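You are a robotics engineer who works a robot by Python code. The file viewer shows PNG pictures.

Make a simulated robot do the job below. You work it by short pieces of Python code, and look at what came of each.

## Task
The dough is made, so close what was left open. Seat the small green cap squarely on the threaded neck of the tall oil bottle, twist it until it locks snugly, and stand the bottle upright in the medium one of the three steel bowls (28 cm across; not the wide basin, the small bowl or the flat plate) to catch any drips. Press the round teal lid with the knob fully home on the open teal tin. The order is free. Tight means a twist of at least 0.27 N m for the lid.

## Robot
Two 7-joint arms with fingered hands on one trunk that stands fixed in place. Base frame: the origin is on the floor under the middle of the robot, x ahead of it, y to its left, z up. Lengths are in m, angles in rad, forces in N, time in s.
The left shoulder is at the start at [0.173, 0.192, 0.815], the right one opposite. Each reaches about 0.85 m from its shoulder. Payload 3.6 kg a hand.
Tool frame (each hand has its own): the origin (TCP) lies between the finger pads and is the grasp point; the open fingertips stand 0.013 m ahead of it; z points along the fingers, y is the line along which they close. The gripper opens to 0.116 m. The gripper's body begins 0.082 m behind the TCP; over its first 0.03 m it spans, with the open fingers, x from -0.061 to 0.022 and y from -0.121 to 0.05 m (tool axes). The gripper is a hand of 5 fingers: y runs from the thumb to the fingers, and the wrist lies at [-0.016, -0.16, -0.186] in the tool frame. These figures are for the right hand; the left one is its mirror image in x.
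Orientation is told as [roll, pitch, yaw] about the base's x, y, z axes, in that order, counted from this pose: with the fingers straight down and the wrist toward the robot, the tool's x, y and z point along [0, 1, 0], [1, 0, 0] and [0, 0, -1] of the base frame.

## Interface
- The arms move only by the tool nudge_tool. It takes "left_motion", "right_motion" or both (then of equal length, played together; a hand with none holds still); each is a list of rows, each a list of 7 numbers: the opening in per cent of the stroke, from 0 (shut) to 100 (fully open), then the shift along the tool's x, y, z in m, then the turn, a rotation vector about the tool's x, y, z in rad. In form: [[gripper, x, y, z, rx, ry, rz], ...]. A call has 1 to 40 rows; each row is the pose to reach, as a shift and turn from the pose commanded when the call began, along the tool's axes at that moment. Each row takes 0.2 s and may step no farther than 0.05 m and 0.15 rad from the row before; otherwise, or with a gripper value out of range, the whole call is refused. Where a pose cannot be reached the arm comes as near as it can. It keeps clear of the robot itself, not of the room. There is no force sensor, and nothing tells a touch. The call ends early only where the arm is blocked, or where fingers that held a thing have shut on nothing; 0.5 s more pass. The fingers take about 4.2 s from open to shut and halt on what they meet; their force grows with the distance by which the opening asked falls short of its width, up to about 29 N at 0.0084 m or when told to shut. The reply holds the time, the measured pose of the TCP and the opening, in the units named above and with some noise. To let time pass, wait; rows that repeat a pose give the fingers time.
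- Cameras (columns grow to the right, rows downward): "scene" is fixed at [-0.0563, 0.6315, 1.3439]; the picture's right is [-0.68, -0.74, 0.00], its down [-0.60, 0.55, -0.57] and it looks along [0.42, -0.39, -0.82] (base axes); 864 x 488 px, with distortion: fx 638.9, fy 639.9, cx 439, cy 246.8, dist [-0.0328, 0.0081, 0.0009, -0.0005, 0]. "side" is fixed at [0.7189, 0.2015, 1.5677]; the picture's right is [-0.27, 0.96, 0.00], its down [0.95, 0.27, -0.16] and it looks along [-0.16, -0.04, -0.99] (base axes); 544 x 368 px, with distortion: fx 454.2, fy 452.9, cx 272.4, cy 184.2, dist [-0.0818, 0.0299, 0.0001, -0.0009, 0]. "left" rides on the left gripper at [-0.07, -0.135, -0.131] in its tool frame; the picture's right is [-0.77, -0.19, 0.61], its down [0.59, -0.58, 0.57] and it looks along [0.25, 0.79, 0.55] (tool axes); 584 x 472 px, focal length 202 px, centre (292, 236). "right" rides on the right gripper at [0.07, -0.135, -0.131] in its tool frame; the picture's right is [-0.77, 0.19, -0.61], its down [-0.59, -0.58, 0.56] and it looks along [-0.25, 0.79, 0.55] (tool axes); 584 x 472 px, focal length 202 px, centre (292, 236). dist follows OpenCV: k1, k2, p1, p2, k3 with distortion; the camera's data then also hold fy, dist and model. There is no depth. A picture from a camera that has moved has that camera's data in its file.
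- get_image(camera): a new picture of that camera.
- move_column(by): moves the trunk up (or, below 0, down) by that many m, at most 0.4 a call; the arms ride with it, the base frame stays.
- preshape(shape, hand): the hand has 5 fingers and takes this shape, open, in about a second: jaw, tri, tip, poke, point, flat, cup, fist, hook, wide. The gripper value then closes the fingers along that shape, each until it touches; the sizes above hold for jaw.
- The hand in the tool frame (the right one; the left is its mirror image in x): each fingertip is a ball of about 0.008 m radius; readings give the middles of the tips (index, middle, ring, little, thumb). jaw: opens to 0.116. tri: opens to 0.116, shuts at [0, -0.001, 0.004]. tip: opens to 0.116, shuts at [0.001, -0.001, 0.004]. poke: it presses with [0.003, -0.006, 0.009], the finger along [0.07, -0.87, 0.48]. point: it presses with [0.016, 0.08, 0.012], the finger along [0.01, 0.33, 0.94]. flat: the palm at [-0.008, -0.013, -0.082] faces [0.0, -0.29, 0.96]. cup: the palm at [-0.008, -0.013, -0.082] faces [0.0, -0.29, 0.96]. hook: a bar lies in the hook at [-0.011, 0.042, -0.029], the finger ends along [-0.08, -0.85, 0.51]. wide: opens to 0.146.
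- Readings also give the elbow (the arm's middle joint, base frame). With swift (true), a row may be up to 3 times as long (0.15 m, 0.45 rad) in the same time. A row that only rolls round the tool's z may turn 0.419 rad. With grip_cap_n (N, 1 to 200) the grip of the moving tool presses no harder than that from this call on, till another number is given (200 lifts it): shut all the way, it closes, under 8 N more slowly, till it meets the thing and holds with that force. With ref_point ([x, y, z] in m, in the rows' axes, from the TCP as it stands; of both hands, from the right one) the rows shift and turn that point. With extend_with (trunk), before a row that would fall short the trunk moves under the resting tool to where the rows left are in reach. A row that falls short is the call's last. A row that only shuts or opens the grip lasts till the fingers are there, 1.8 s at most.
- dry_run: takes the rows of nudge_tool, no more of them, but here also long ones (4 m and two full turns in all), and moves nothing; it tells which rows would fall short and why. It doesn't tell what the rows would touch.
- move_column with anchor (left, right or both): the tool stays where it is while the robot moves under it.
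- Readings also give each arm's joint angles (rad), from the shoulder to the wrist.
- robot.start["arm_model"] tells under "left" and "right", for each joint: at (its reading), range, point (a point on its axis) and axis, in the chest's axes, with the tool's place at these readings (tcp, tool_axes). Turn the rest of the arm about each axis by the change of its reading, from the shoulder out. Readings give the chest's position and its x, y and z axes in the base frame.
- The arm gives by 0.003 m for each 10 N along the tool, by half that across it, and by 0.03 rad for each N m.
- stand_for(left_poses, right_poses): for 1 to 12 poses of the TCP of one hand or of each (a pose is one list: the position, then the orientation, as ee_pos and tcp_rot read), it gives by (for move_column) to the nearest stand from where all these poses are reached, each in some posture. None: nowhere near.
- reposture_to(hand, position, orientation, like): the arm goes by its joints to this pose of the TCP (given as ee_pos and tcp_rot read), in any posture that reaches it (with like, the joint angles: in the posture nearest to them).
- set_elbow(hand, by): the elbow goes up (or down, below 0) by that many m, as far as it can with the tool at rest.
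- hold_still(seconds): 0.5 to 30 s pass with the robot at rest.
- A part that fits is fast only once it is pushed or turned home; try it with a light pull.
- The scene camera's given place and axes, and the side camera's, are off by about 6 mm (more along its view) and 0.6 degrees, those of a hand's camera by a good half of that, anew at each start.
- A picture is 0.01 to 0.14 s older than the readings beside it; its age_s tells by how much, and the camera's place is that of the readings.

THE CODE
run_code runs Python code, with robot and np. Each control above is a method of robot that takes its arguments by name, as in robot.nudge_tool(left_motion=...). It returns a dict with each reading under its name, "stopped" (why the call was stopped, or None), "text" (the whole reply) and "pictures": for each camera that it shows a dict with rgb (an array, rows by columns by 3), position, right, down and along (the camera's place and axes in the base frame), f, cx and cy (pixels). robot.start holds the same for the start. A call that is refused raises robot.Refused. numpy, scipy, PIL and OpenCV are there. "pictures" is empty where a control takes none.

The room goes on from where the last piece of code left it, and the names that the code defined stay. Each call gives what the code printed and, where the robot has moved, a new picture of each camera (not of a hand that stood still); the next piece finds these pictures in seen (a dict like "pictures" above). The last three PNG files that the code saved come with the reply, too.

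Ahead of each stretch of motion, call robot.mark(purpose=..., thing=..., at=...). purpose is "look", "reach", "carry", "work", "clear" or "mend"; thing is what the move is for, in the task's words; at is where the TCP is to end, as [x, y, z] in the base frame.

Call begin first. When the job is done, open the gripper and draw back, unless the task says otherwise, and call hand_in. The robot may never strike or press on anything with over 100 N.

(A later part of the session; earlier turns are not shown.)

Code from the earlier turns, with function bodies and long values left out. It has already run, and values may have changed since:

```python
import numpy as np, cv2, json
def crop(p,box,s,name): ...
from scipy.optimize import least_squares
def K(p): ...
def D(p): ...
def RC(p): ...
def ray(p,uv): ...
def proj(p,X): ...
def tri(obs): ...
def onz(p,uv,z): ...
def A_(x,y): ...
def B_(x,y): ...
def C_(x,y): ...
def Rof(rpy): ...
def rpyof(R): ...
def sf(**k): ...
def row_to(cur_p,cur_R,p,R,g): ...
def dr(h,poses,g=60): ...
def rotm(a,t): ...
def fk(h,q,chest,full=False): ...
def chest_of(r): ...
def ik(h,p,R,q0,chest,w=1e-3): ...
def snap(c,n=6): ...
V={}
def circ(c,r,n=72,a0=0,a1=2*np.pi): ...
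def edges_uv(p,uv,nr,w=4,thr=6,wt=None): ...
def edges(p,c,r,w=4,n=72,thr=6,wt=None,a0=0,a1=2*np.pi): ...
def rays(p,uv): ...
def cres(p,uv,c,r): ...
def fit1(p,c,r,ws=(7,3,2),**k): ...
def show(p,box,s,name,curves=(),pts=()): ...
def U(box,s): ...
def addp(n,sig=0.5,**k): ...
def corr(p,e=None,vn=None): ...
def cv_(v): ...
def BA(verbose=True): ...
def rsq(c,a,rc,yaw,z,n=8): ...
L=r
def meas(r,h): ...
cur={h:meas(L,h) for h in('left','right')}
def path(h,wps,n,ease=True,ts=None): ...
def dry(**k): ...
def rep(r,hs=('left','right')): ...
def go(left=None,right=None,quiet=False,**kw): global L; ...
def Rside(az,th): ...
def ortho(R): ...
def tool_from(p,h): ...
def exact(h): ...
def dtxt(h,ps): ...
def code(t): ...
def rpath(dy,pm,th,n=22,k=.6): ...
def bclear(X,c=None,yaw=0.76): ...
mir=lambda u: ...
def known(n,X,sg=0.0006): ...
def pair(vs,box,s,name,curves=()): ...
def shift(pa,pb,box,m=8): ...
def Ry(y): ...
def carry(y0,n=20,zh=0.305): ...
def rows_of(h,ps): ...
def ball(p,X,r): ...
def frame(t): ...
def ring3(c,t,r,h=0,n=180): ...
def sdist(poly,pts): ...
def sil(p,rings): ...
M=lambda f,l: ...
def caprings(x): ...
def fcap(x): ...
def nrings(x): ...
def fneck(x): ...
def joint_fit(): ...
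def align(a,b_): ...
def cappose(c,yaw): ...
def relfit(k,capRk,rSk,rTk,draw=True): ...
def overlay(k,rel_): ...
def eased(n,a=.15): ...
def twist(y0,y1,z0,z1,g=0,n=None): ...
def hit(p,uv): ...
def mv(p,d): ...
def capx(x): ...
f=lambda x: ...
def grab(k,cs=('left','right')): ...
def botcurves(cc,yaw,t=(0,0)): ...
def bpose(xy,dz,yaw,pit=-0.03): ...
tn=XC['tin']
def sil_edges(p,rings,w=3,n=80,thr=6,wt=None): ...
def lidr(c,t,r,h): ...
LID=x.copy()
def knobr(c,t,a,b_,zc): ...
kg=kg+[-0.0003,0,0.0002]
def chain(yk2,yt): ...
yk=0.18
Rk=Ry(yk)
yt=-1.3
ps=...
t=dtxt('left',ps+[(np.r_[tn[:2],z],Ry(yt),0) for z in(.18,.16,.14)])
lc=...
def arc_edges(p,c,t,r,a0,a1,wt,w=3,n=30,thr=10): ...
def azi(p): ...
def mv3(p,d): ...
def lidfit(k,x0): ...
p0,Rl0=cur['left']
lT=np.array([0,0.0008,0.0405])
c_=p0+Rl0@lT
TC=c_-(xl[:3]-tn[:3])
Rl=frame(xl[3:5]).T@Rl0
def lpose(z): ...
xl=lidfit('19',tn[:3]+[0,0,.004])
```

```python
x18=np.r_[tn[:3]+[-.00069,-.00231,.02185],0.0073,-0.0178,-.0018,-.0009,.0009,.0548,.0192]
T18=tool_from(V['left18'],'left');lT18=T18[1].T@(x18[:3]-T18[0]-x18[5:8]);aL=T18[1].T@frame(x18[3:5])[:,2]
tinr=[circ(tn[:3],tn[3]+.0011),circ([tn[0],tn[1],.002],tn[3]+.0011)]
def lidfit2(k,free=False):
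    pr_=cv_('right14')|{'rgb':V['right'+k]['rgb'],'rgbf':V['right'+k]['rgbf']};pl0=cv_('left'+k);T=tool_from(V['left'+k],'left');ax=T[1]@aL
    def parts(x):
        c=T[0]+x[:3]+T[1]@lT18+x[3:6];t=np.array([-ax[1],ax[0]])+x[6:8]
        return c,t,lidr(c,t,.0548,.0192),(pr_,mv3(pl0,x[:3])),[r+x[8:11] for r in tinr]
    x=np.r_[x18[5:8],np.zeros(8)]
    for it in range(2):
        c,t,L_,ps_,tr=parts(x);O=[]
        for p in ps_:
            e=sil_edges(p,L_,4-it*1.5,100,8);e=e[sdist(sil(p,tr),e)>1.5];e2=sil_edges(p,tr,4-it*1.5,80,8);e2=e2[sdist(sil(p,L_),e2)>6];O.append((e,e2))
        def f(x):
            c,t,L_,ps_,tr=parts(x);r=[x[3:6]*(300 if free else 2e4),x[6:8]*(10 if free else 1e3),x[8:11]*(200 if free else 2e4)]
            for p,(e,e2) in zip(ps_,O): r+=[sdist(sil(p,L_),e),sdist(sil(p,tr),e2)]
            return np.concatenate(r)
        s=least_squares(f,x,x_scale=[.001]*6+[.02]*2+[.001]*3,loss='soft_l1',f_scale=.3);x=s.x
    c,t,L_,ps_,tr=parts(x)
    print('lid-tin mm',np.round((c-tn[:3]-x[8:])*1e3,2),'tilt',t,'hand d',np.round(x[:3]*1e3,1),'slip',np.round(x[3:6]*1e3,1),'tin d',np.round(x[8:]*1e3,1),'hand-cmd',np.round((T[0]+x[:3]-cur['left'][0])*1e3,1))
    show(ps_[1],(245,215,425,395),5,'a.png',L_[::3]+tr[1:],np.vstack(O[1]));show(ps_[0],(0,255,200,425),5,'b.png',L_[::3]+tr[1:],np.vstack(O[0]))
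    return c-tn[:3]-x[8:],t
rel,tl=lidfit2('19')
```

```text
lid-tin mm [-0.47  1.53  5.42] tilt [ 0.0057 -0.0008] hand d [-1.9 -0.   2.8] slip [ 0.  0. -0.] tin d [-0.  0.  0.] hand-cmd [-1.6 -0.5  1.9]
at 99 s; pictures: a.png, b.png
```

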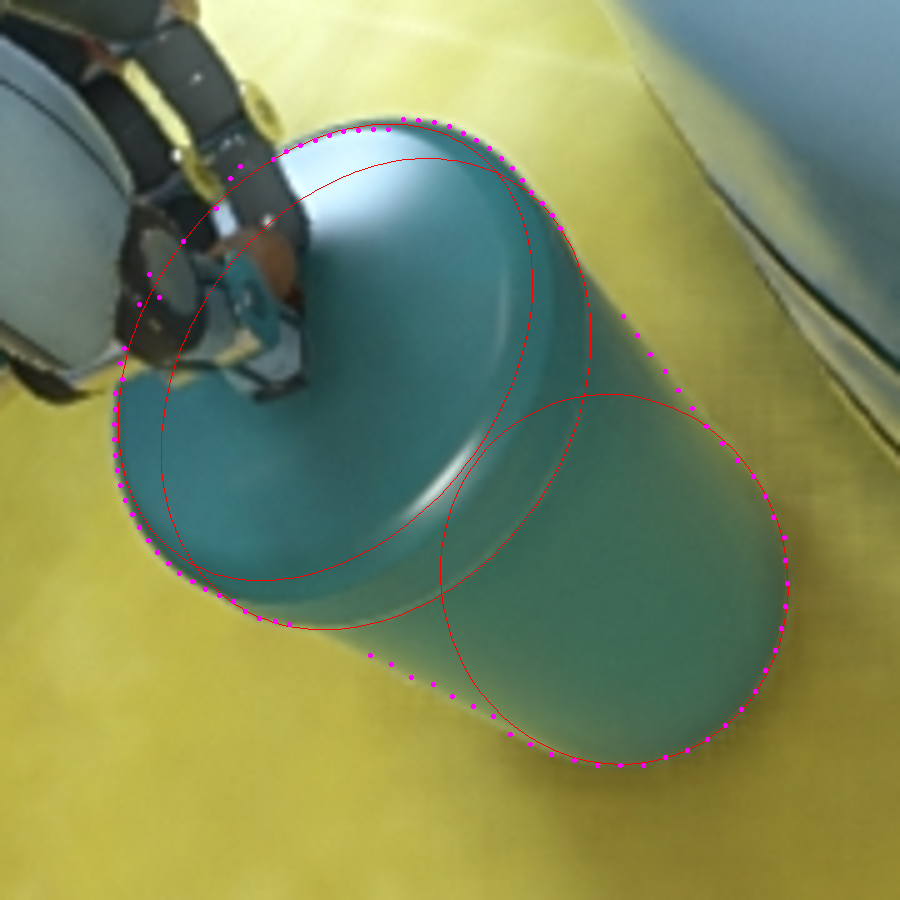

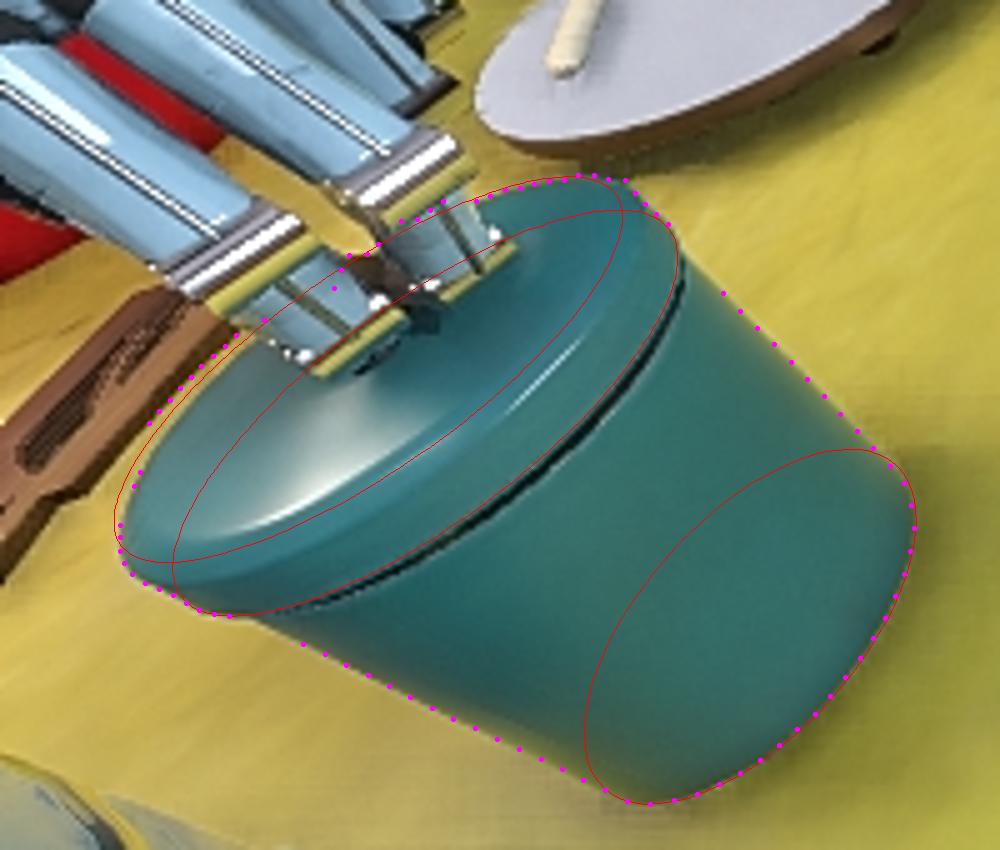

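```python
TC=TC+[0,-0.0006,0]
robot.mark(purpose='work',thing='round teal lid with the knob',at=[float(x) for x in lpose(-0.016)[0]])
go(left=[(*lpose(z),0) for z in(0.0025,0.0005,-0.002,-0.0045,-0.007,-0.009,-0.0105)]);grab('20')
rel,tl=lidfit2('20',True)
```

```text
["left joints allow a turn about the tool's z of: [0.873, -0.524]"]
t 100.5 stopped None
  left [0.3129 0.0701 0.1653] [-0.019, 0.0, -1.299] err mm [-0.9  0.5 -0.3] mrad [2.2 0.5 1. ] gap 0.0098
    tips [[-0.0093, 0.0134, 0.0041], [0.0095, 0.0104, 0.003], [0.0264, -0.0246, -0.0656], [0.0381, -0.0271, -0.0714], [0.0003, -0.016, 0.0031]]
    q [0.815, 0.949, -1.597, 1.623, -1.672, -0.232, 2.169] elbow [0.2892, 0.4025, 0.5829]
 cam left err mm [ 0.8   0.07 -0.49] mrad [ 1.7  2.5 -0.4]
 cam right err mm [-1.03  2.12 -0.18] mrad [ 1.5 -0.  -3.4]
lid-tin mm [  0.57   0.44 -12.92] tilt [ 0.0311 -0.0051] hand d [-2.2  0.6 -0.6] slip [ 0.2  0.  -0.2] tin d [-0.8  1.6  0.7] hand-cmd [-1.4  0.7 -1.1]
at 101 s; pictures: scene, left, side, a.png, b.png
```

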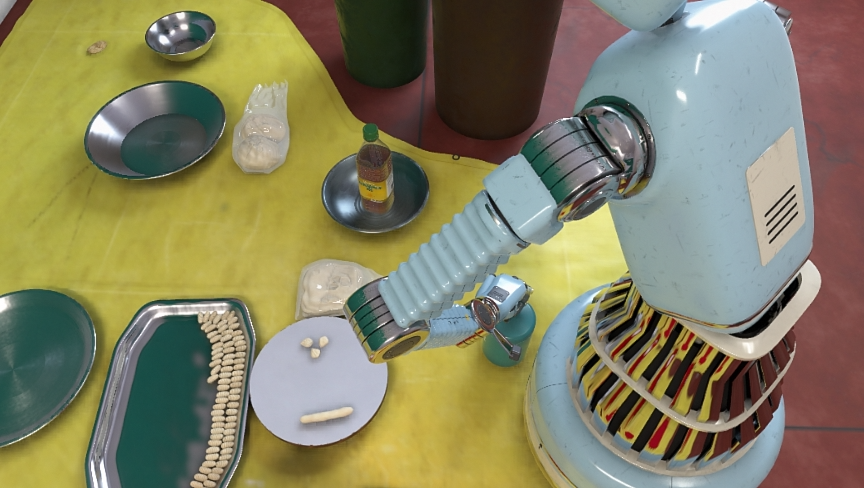

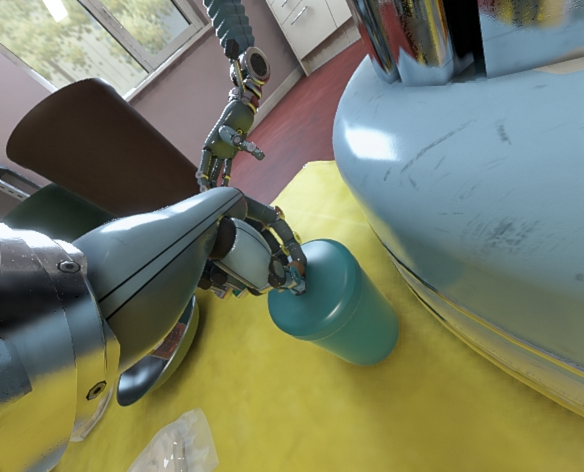

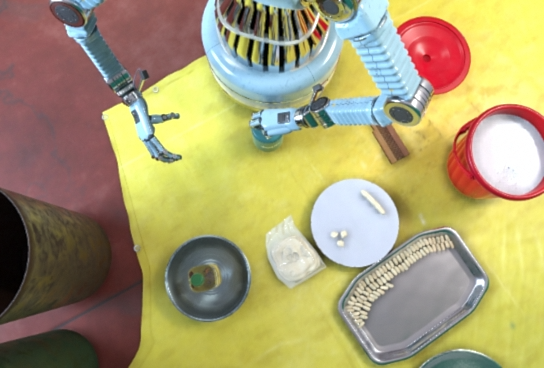

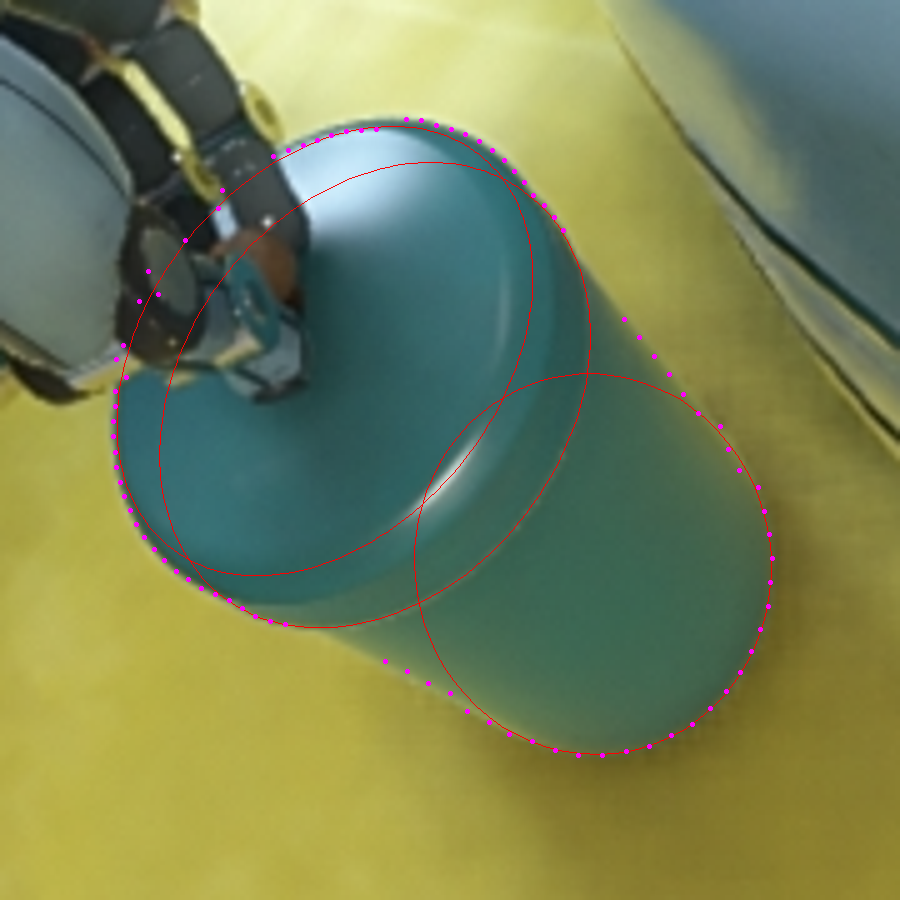

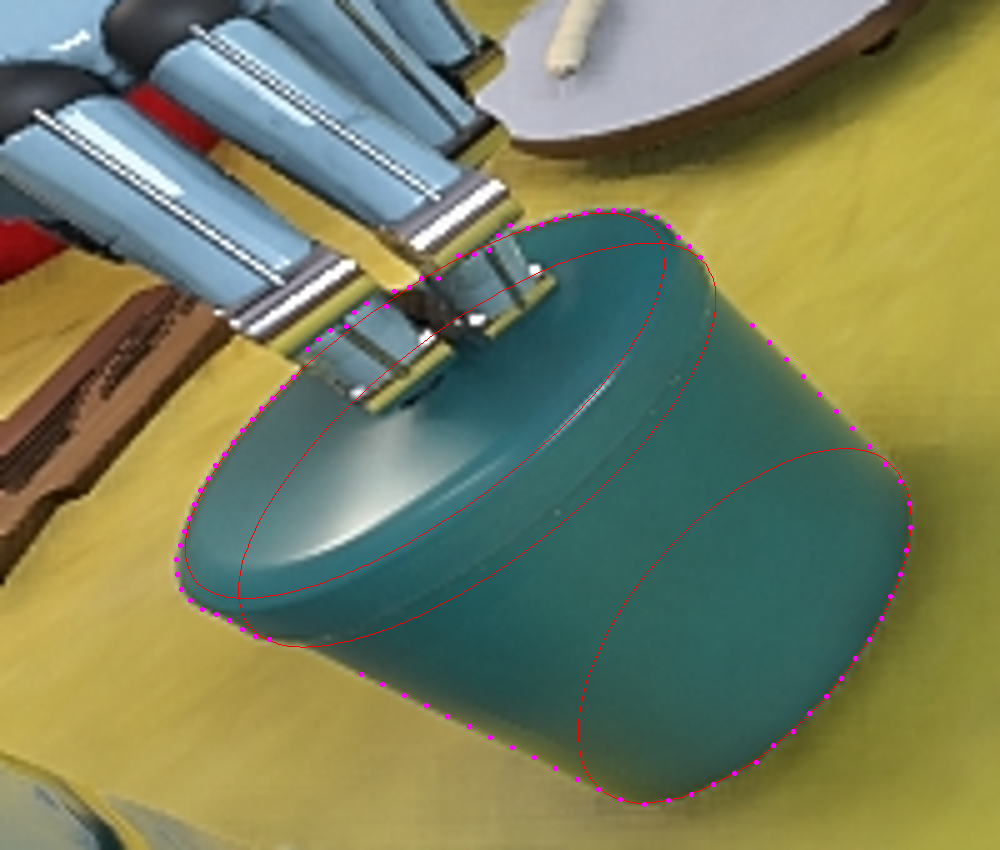

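```python
go(left=[(*lpose(z),0) for z in(-0.0125,-0.015,-0.0175,-0.02,-0.022,-0.024,-0.025)]);grab('21')
rel,tl=lidfit2('21',True)
pair(['right20','right21'],(20,270,170,410),4.5,'c.png')
```

```text
["left joints allow a turn about the tool's z of: [0.873, -0.524]"]
t 102.1 stopped None
  left [0.3134 0.0698 0.162 ] [-0.022, 0.005, -1.303] err mm [-0.4  0.2 10.9] mrad [ 6.2  4.8 -3. ] gap 0.0097
    tips [[-0.0093, 0.0134, 0.0041], [0.0099, 0.0094, 0.0043], [0.0264, -0.0246, -0.0656], [0.0381, -0.0271, -0.0714], [0.0003, -0.016, 0.0031]]
    q [0.827, 0.935, -1.611, 1.6, -1.696, -0.232, 2.208] elbow [0.2904, 0.3994, 0.5818]
 cam left err mm [ 0.5  -0.74  9.62] mrad [ 4.3  6.5 -1. ]
 cam right err mm [-1.04  1.73 -1.2 ] mrad [ 2.1 -1.2 -4.9]
lid-tin mm [  0.45  -0.6  -15.51] tilt [ 0.0231 -0.004 ] hand d [-1.4  0.9  0.1] slip [ 0.4 -0.1  0. ] tin d [-0.1  2.2 -0.2] hand-cmd [-0.9  0.2  9.7]
at 102 s; pictures: scene, left, side, a.png, b.png, c.png
```

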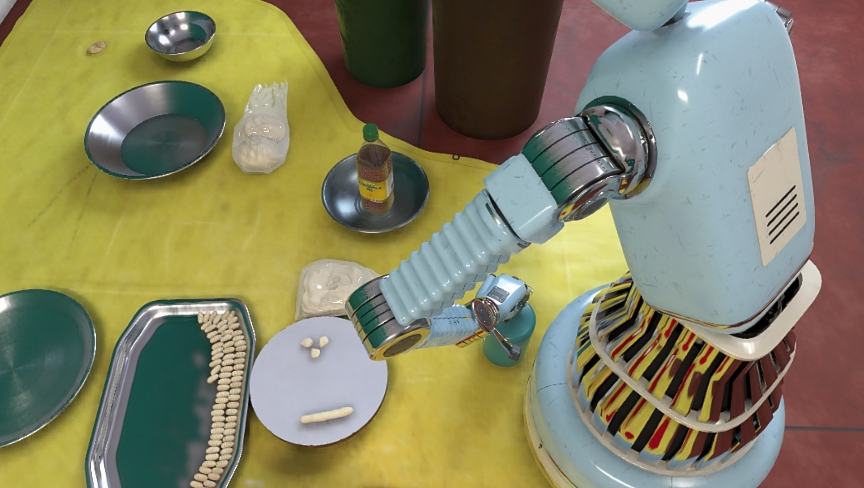

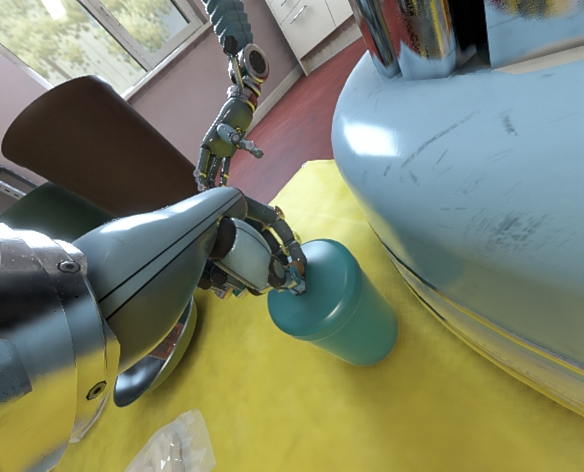

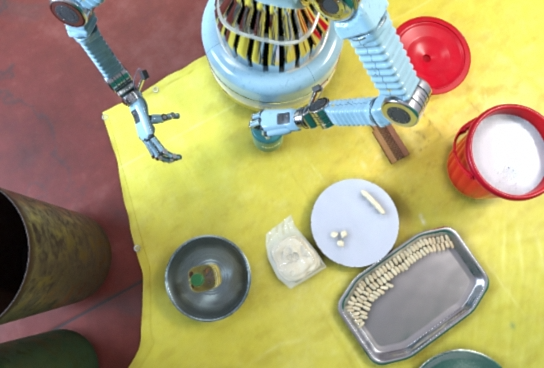

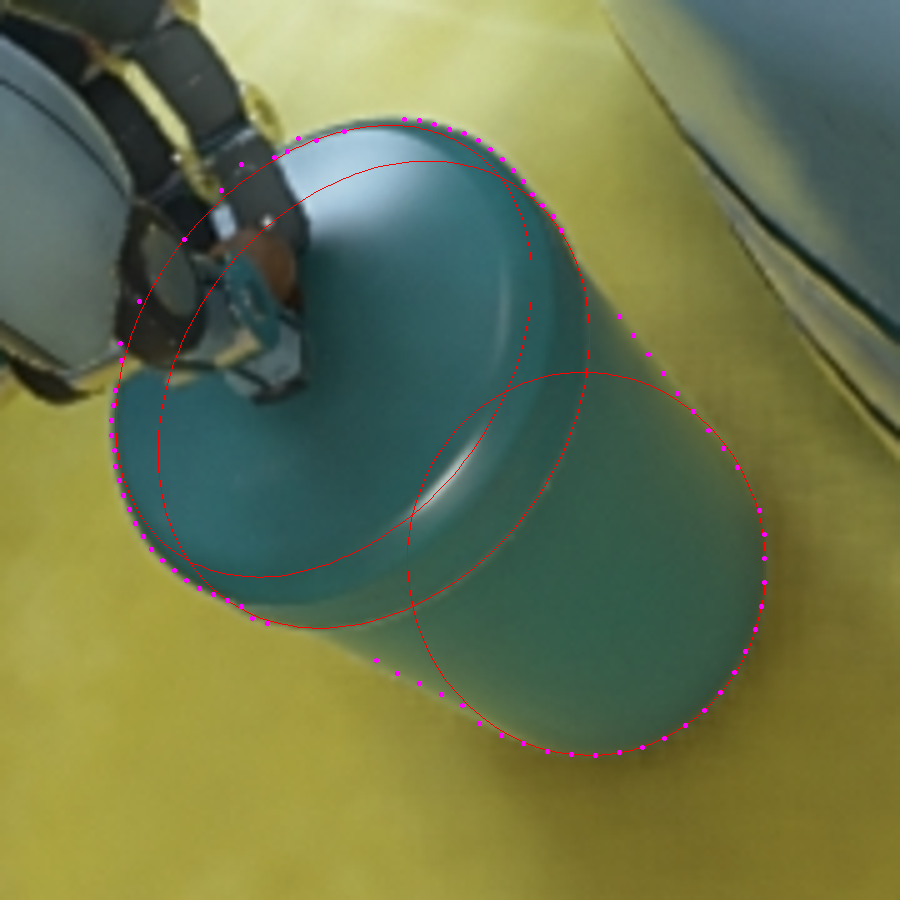

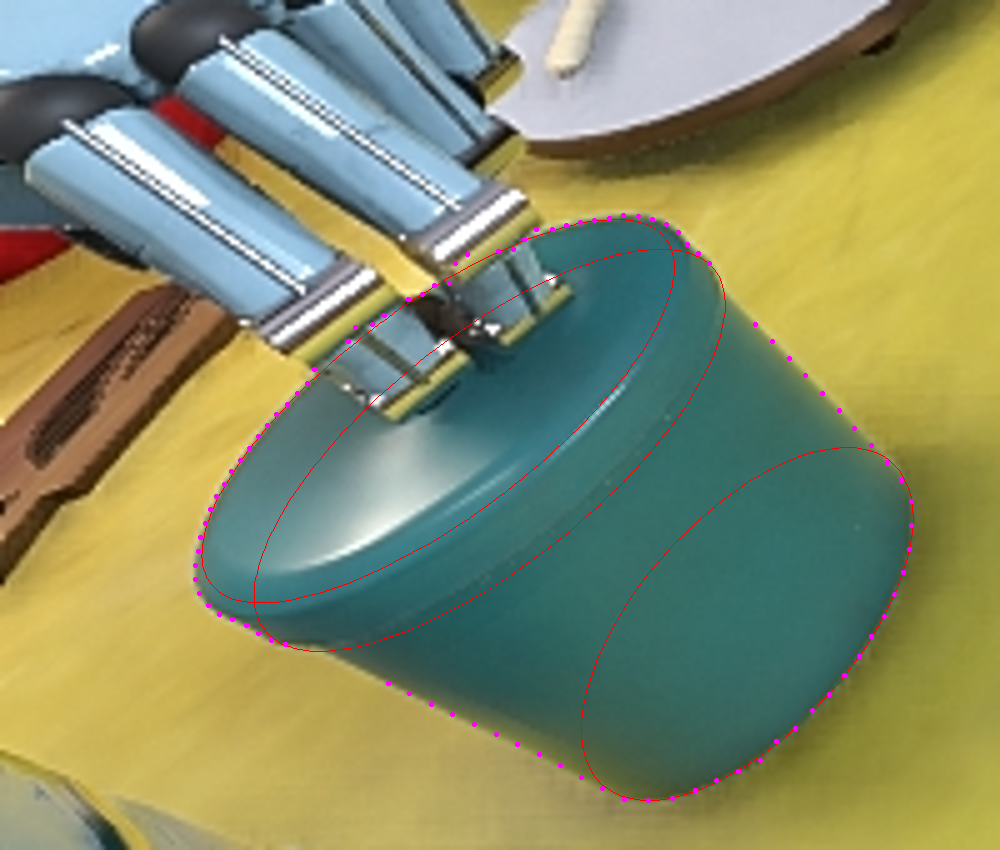

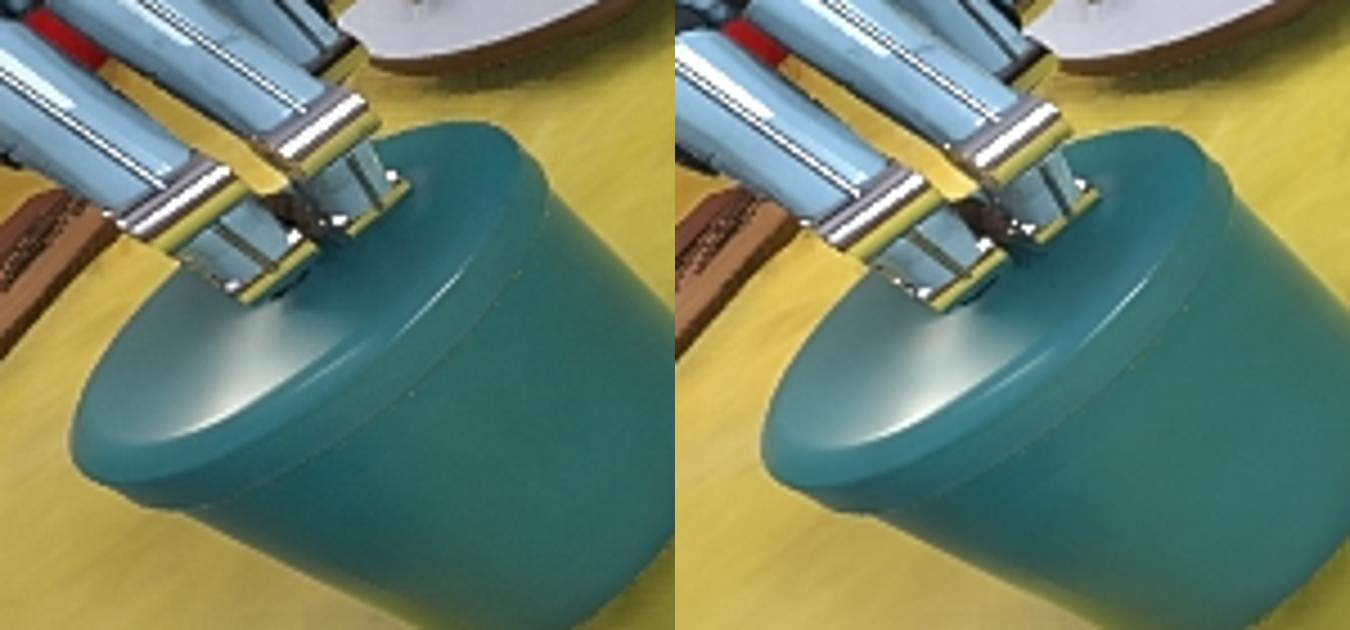

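```python
go(left=[(*lpose(z),0) for z in(-0.027,-0.0285,-0.0295)]);grab('22')
rel,tl=lidfit2('22',True)
for box in((34,355,70,392),(105,292,150,325),(140,370,190,420),(95,255,180,290)):
    print(box,shift(V['right20'],V['right21'],box,6),shift(V['right21'],V['right22'],box,6))
```

```text
["left joints allow a turn about the tool's z of: [0.698, -0.524]", 'stopped in row 3 (left hand): the arm was blocked; the commanded pose is now the measured one']
t 103.3 stopped stopped in row 3 (left hand): the arm was blocked; the commanded pose is now the measured one
  left [0.3157 0.0715 0.1606] [-0.026, 0.014, -1.305] err mm [ 1.9  1.9 14. ] mrad [13.8 11.  -5. ] gap 0.0097
    tips [[-0.0093, 0.0134, 0.0041], [0.0099, 0.0094, 0.0043], [0.0264, -0.0246, -0.0656], [0.0381, -0.0271, -0.0714], [0.0003, -0.016, 0.0031]]
    q [0.81, 0.941, -1.576, 1.613, -1.641, -0.199, 2.14] elbow [0.2898, 0.4012, 0.5829]
 cam left err mm [ 1.29  0.19 14.15] mrad [16.2 14.1 -4.6]
 cam right err mm [-0.42  1.38 -0.5 ] mrad [ 0.6 -1.6 -4.4]
lid-tin mm [  0.67  -0.24 -15.36] tilt [0.0114 0.0014] hand d [-2.1  1.5 -0.4] slip [ 0.6 -0.5  0.3] tin d [-0.3  3.4 -0.5] hand-cmd [-0.8  1.6 13.7]
(34, 355, 70, 392) (array([3.5, 1. ]), 0.9956952333450317) (array([ 0.    , -0.1667]), 0.9922004342079163)
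(105, 292, 150, 325) (array([2.8333, 1.6667]), 0.9786238670349121) (array([0.5   , 0.1667]), 0.983056902885437)
(140, 370, 190, 420) (array([ 0.1667, -0.1667]), 0.9982141256332397) (array([-0.5   , -0.1667]), 0.9975286722183228)
(95, 255, 180, 290) (array([ 1.1667, -0.1667]), 0.9532990455627441) (array([ 0.3333, -0.1667]), 0.9905065894126892)
at 103 s; pictures: scene, side, a.png, b.png
```

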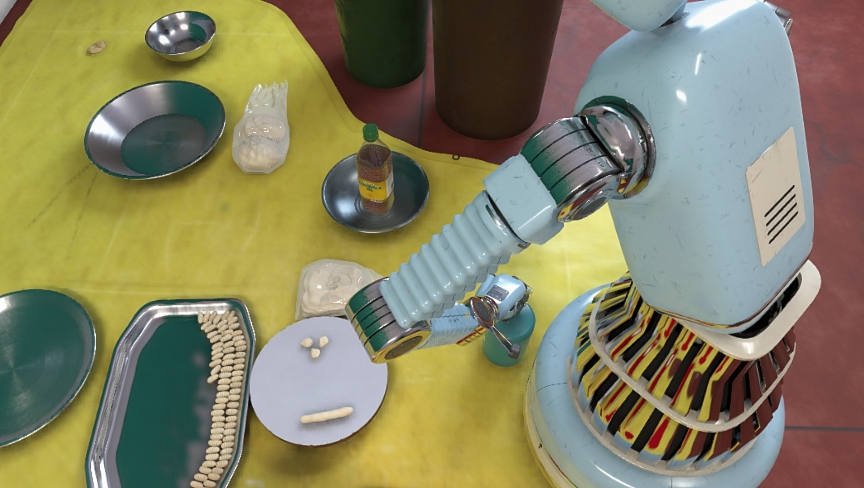

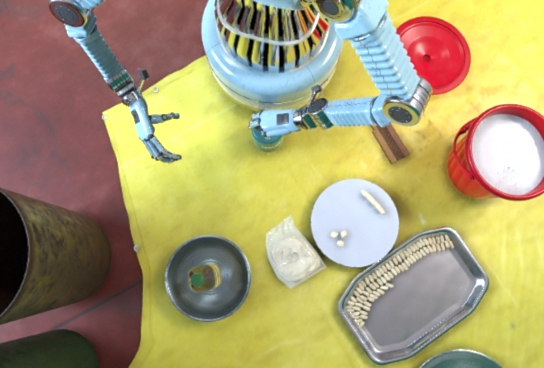

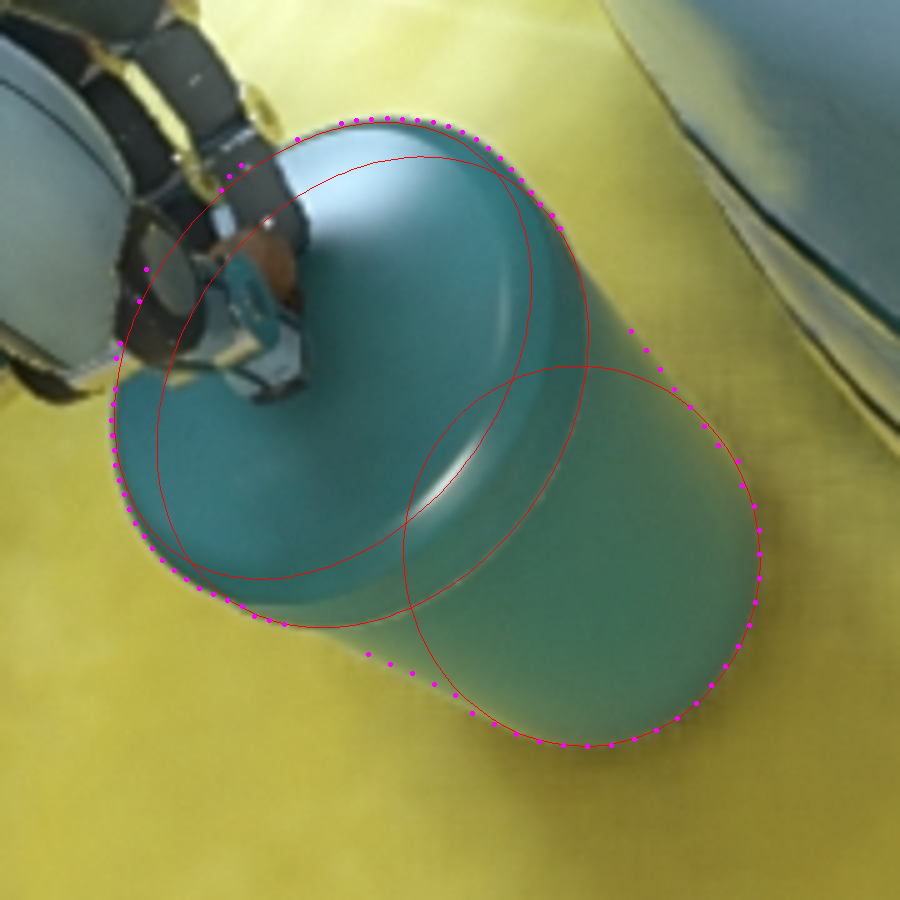

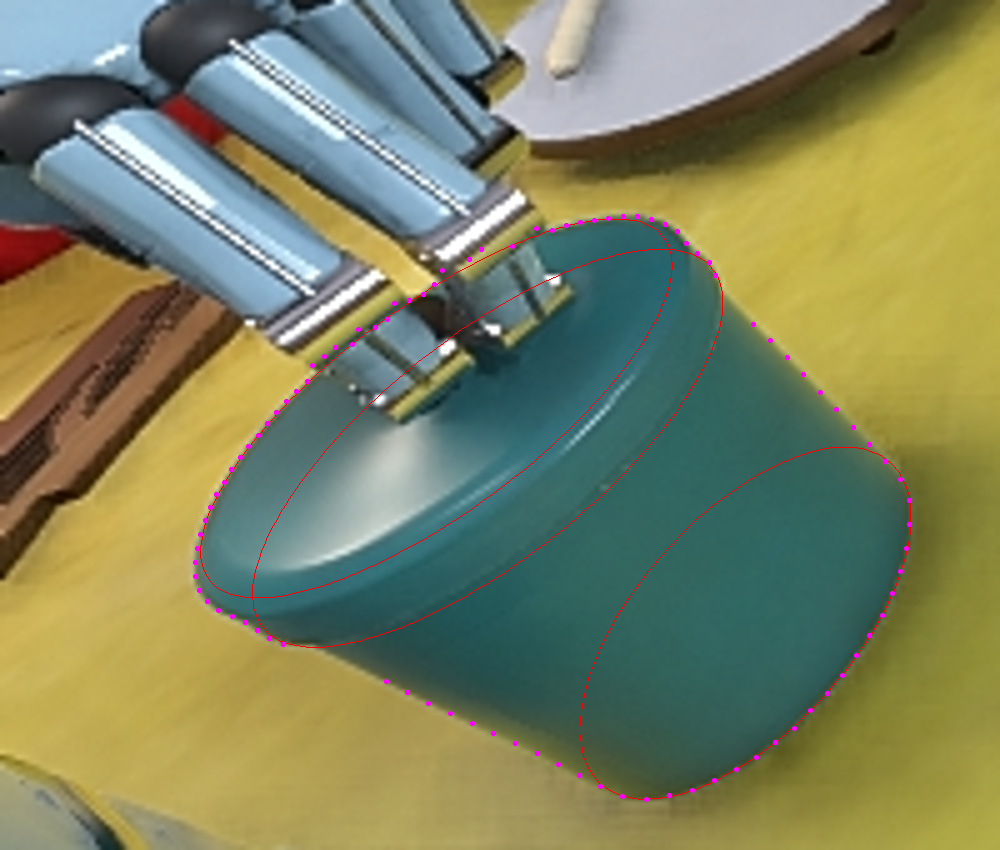

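```python
T=tool_from(V['left22'],'left');m=meas(L,'left');cur['left']=((T[0]+m[0])/2,ortho(T[1]+m[1]))
ph,Rh=cur['left']
go(left=[(ph+[0,0,z],Rh,0) for z in(0.002,0.005,0.007)]);grab('23')
rel,tl=lidfit2('23',True)
for box in((34,355,70,392),(105,292,150,325),(140,370,190,420),(140,235,200,280)):
    print(box,shift(V['right22'],V['right23'],box,9))
pair(['right22','right23'],(20,270,200,425),3.8,'c.png')
```

```text
["left joints allow a turn about the tool's z of: [0.873, -0.524]"]
t 104.4 stopped None
  left [0.3143 0.069  0.1677] [-0.024, 0.008, -1.303] err mm [-1.1 -1.6  0. ] mrad [-6.4 -5.   1.8] gap 0.0096
    tips [[-0.0093, 0.0134, 0.0041], [0.0099, 0.0094, 0.0043], [0.0264, -0.0246, -0.0656], [0.0381, -0.0271, -0.0714], [0.0003, -0.016, 0.0031]]
    q [0.798, 0.953, -1.559, 1.639, -1.611, -0.192, 2.096] elbow [0.2882, 0.4035, 0.5819]
 cam left err mm [-0.28 -3.24  0.21] mrad [-5.4 -4.4  1.1]
 cam right err mm [-0.52  1.54 -0.56] mrad [ 0.8 -1.7 -3.2]
lid-tin mm [  0.3   -0.89 -10.19] tilt [ 0.0381 -0.0033] hand d [-1.8  2.  -1.4] slip [ 0.4  0.  -0.2] tin d [ 0.4  2.5 -0.1] hand-cmd [-2.1 -1.2 -1.2]
(34, 355, 70, 392) (array([-3.8333, -2.1667]), 0.9862401485443115)
(105, 292, 150, 325) (array([-2.8333, -2.6667]), 0.9280593991279602)
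(140, 370, 190, 420) (array([ 0.3333, -0.1667]), 0.9979917407035828)
(140, 235, 200, 280) (array([0.1667, 0.    ]), 0.9986517429351807)
at 104 s; pictures: scene, left, side, a.png, b.png, c.png
```

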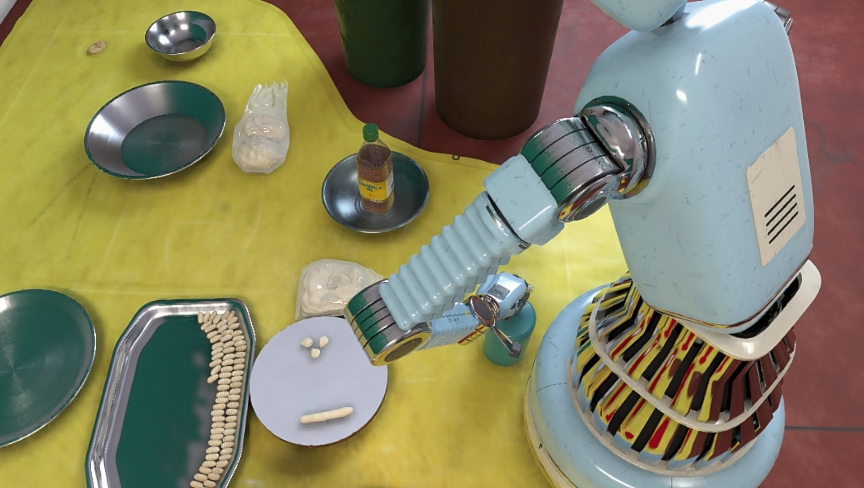

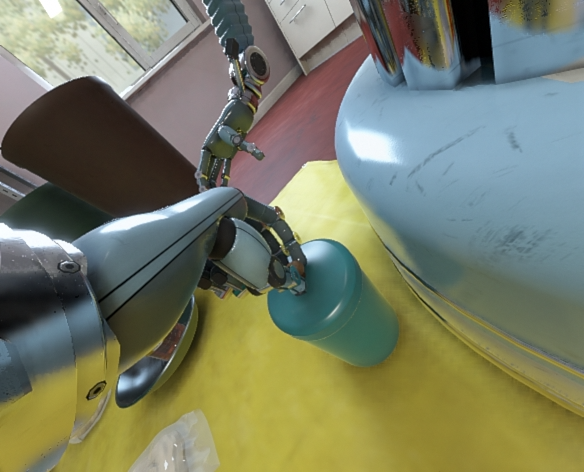

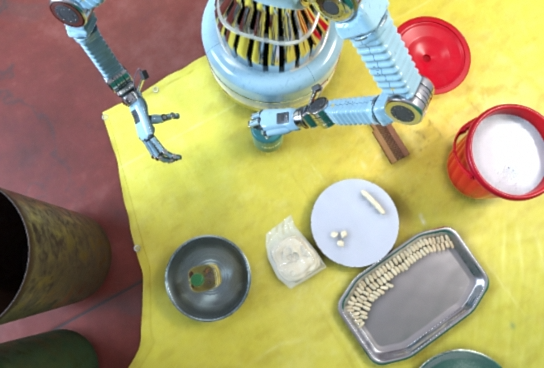

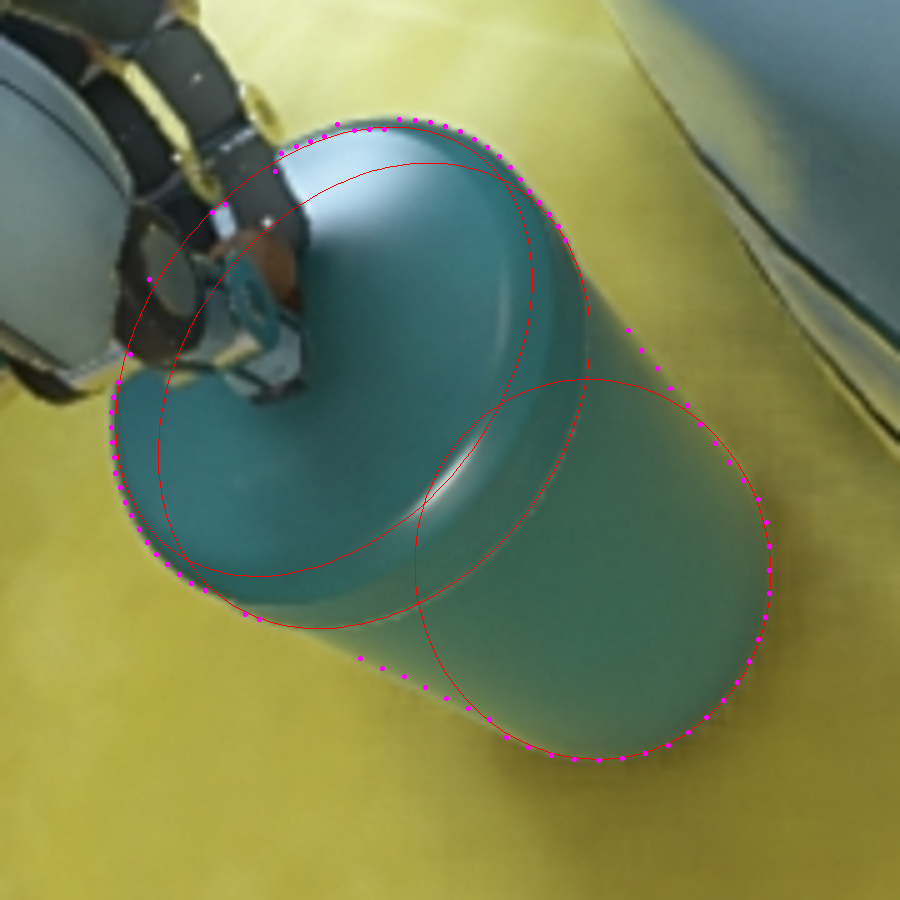

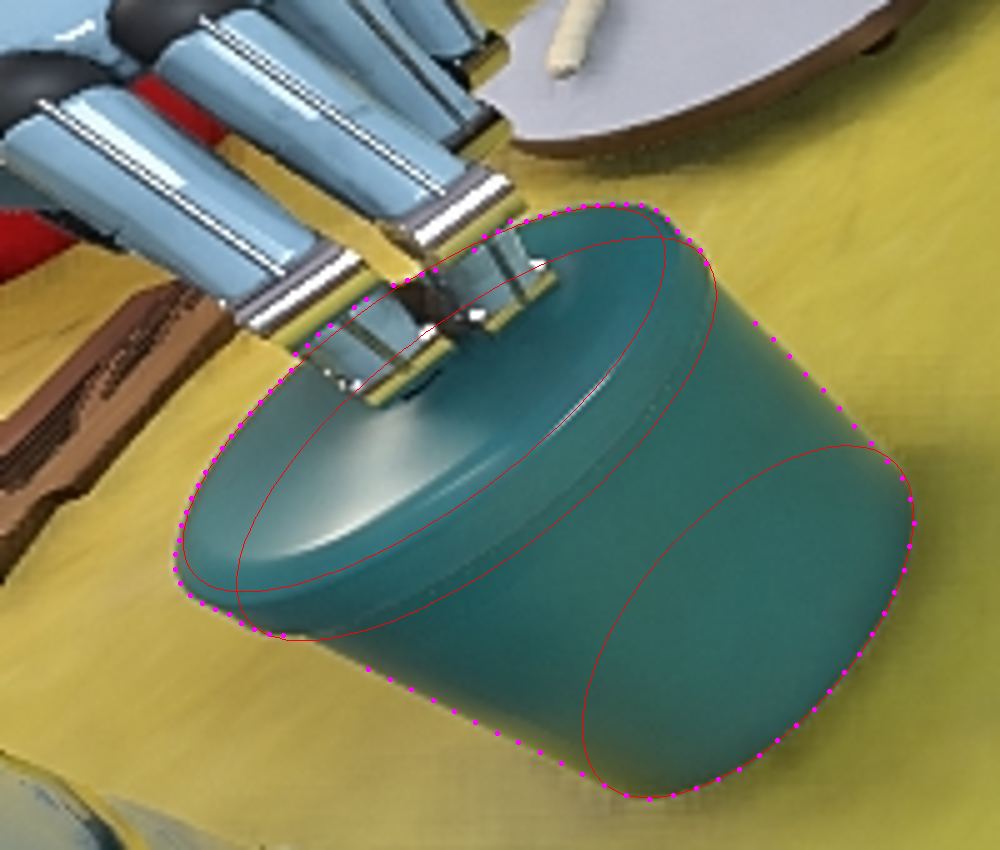

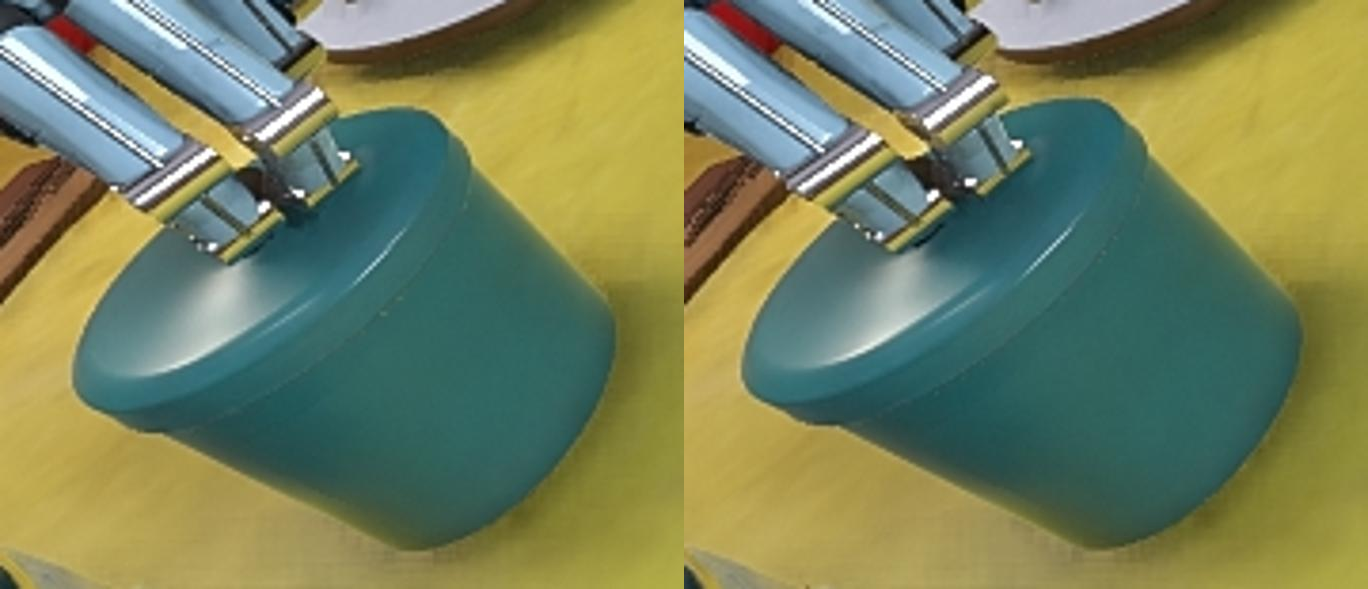

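```python
print('tin base 19->20',shift(V['right19'],V['right20'],(140,370,190,420),6),'18->23',shift(V['right18'],V['right23'],(140,370,190,420),6),'bg',shift(V['right18'],V['right23'],(140,235,200,280),6))
robot.mark(purpose='mend',thing='round teal lid with the knob',at=[float(x) for x in ph])
go(left=path('left',[(ph+[0,0,0.033],Rh,0)],5));grab('24',('left','right','scene','side'))
def lidfit3(k,x0):
    pr0_=cv_('right14')|{'rgb':V['right'+k]['rgb'],'rgbf':V['right'+k]['rgbf']};pl0=cv_('left'+k);x=np.r_[x0,0,0,-.0018,0,0,LID[2],LID[3],0,0]
    for it in range(3):
        O=[];tc=tn[:3]+np.r_[x[10:12],0];tr=[r+np.r_[x[10:12],0] for r in tinr]
        for p in(pr0_,mv3(pl0,x[5:8])):
            a=azi(p);L_=lidr(x[:3],x[3:5],x[8],x[9])
            e=sil_edges(p,L_,3,100,8);e=e[sdist(sil(p,tr),e)>2]
            e2=sil_edges(p,tr,3,80,8);e2=e2[sdist(sil(p,L_),e2)>6]
            O.append((e,arc_edges(p,x[:3],x[3:5],x[8],a-1.1,a+1.1,[0,-1,0]),arc_edges(p,tc,(0,0),tn[3],a-1.1,a+1.1,[0,1,0]),e2))
        def f(x):
            r=[];tc=tn[:3]+np.r_[x[10:12],0];tr=[r+np.r_[x[10:12],0] for r in tinr]
            for p,(e,eb,et,e2) in zip((pr0_,mv3(pl0,x[5:8])),O):
                L_=lidr(x[:3],x[3:5],x[8],x[9]);r+=[sdist(sil(p,L_),e),sdist(proj(p,L_[0]),eb),sdist(proj(p,circ(tc,tn[3],180)),et),sdist(sil(p,tr),e2)*.7]
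            return np.concatenate(r+[x[5:8]*300,x[10:]*100])
        s=least_squares(f,x,x_scale=[.001]*3+[.02]*2+[.001]*7,loss='cauchy',f_scale=.4);x=s.x
    tc=tn[:3]+np.r_[x[10:12],0]
    print('lid-tin mm',np.round((x[:3]-tc)*1e3,2),'tilt',x[3:5],'rest',x[5:],'med',np.median(abs(s.fun)))
    cs=lidr(x[:3],x[3:5],x[8],x[9])[::3]+[circ(tc,tn[3]),tr[1]]
    show(mv3(pl0,x[5:8]),(245,215,425,395),5,'a.png',cs,np.vstack(O[1]));show(pr0_,(0,255,200,425),5,'b.png',cs,np.vstack(O[0]))
    return x,x[:3]-tc
xl,rel=lidfit3('24',tn[:3]+[0,0.001,0.017])
```

```text
tin base 19->20 (array([-0.6667,  0.    ]), 0.9971838593482971) 18->23 (array([ 0., -1.]), 0.9960969686508179) bg (array([0., 0.]), 0.9990716576576233)
["left joints allow a turn about the tool's z of: [0.0, -0.524]"]
t 105.6 stopped None
  left [0.3136 0.0692 0.1949] [-0.024, 0.008, -1.303] err mm [-1.8 -1.4  1.2] mrad [-6.4 -5.   1.8] gap 0.0096
    tips [[-0.0087, 0.0118, 0.004], [0.0099, 0.0094, 0.0043], [0.0264, -0.0246, -0.0656], [0.0381, -0.0271, -0.0714], [0.0003, -0.016, 0.0031]]
    q [0.815, 1.019, -1.571, 1.765, -1.299, -0.202, 1.792] elbow [0.2896, 0.4177, 0.5968]
 cam left err mm [-1.81 -2.29 -1.05] mrad [-5.7 -3.4  1.1]
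 cam right err mm [-0.83  1.39 -0.81] mrad [ 0.8 -1.3 -3.7]
lid-tin mm [-0.97  0.11 18.65] tilt [ 0.0062 -0.0011] rest [-0.001   0.0012  0.0033  0.0549  0.0197  0.0011  0.0013] med 0.21454261830754845
at 106 s; pictures: scene, left, side, a.png, b.png
```

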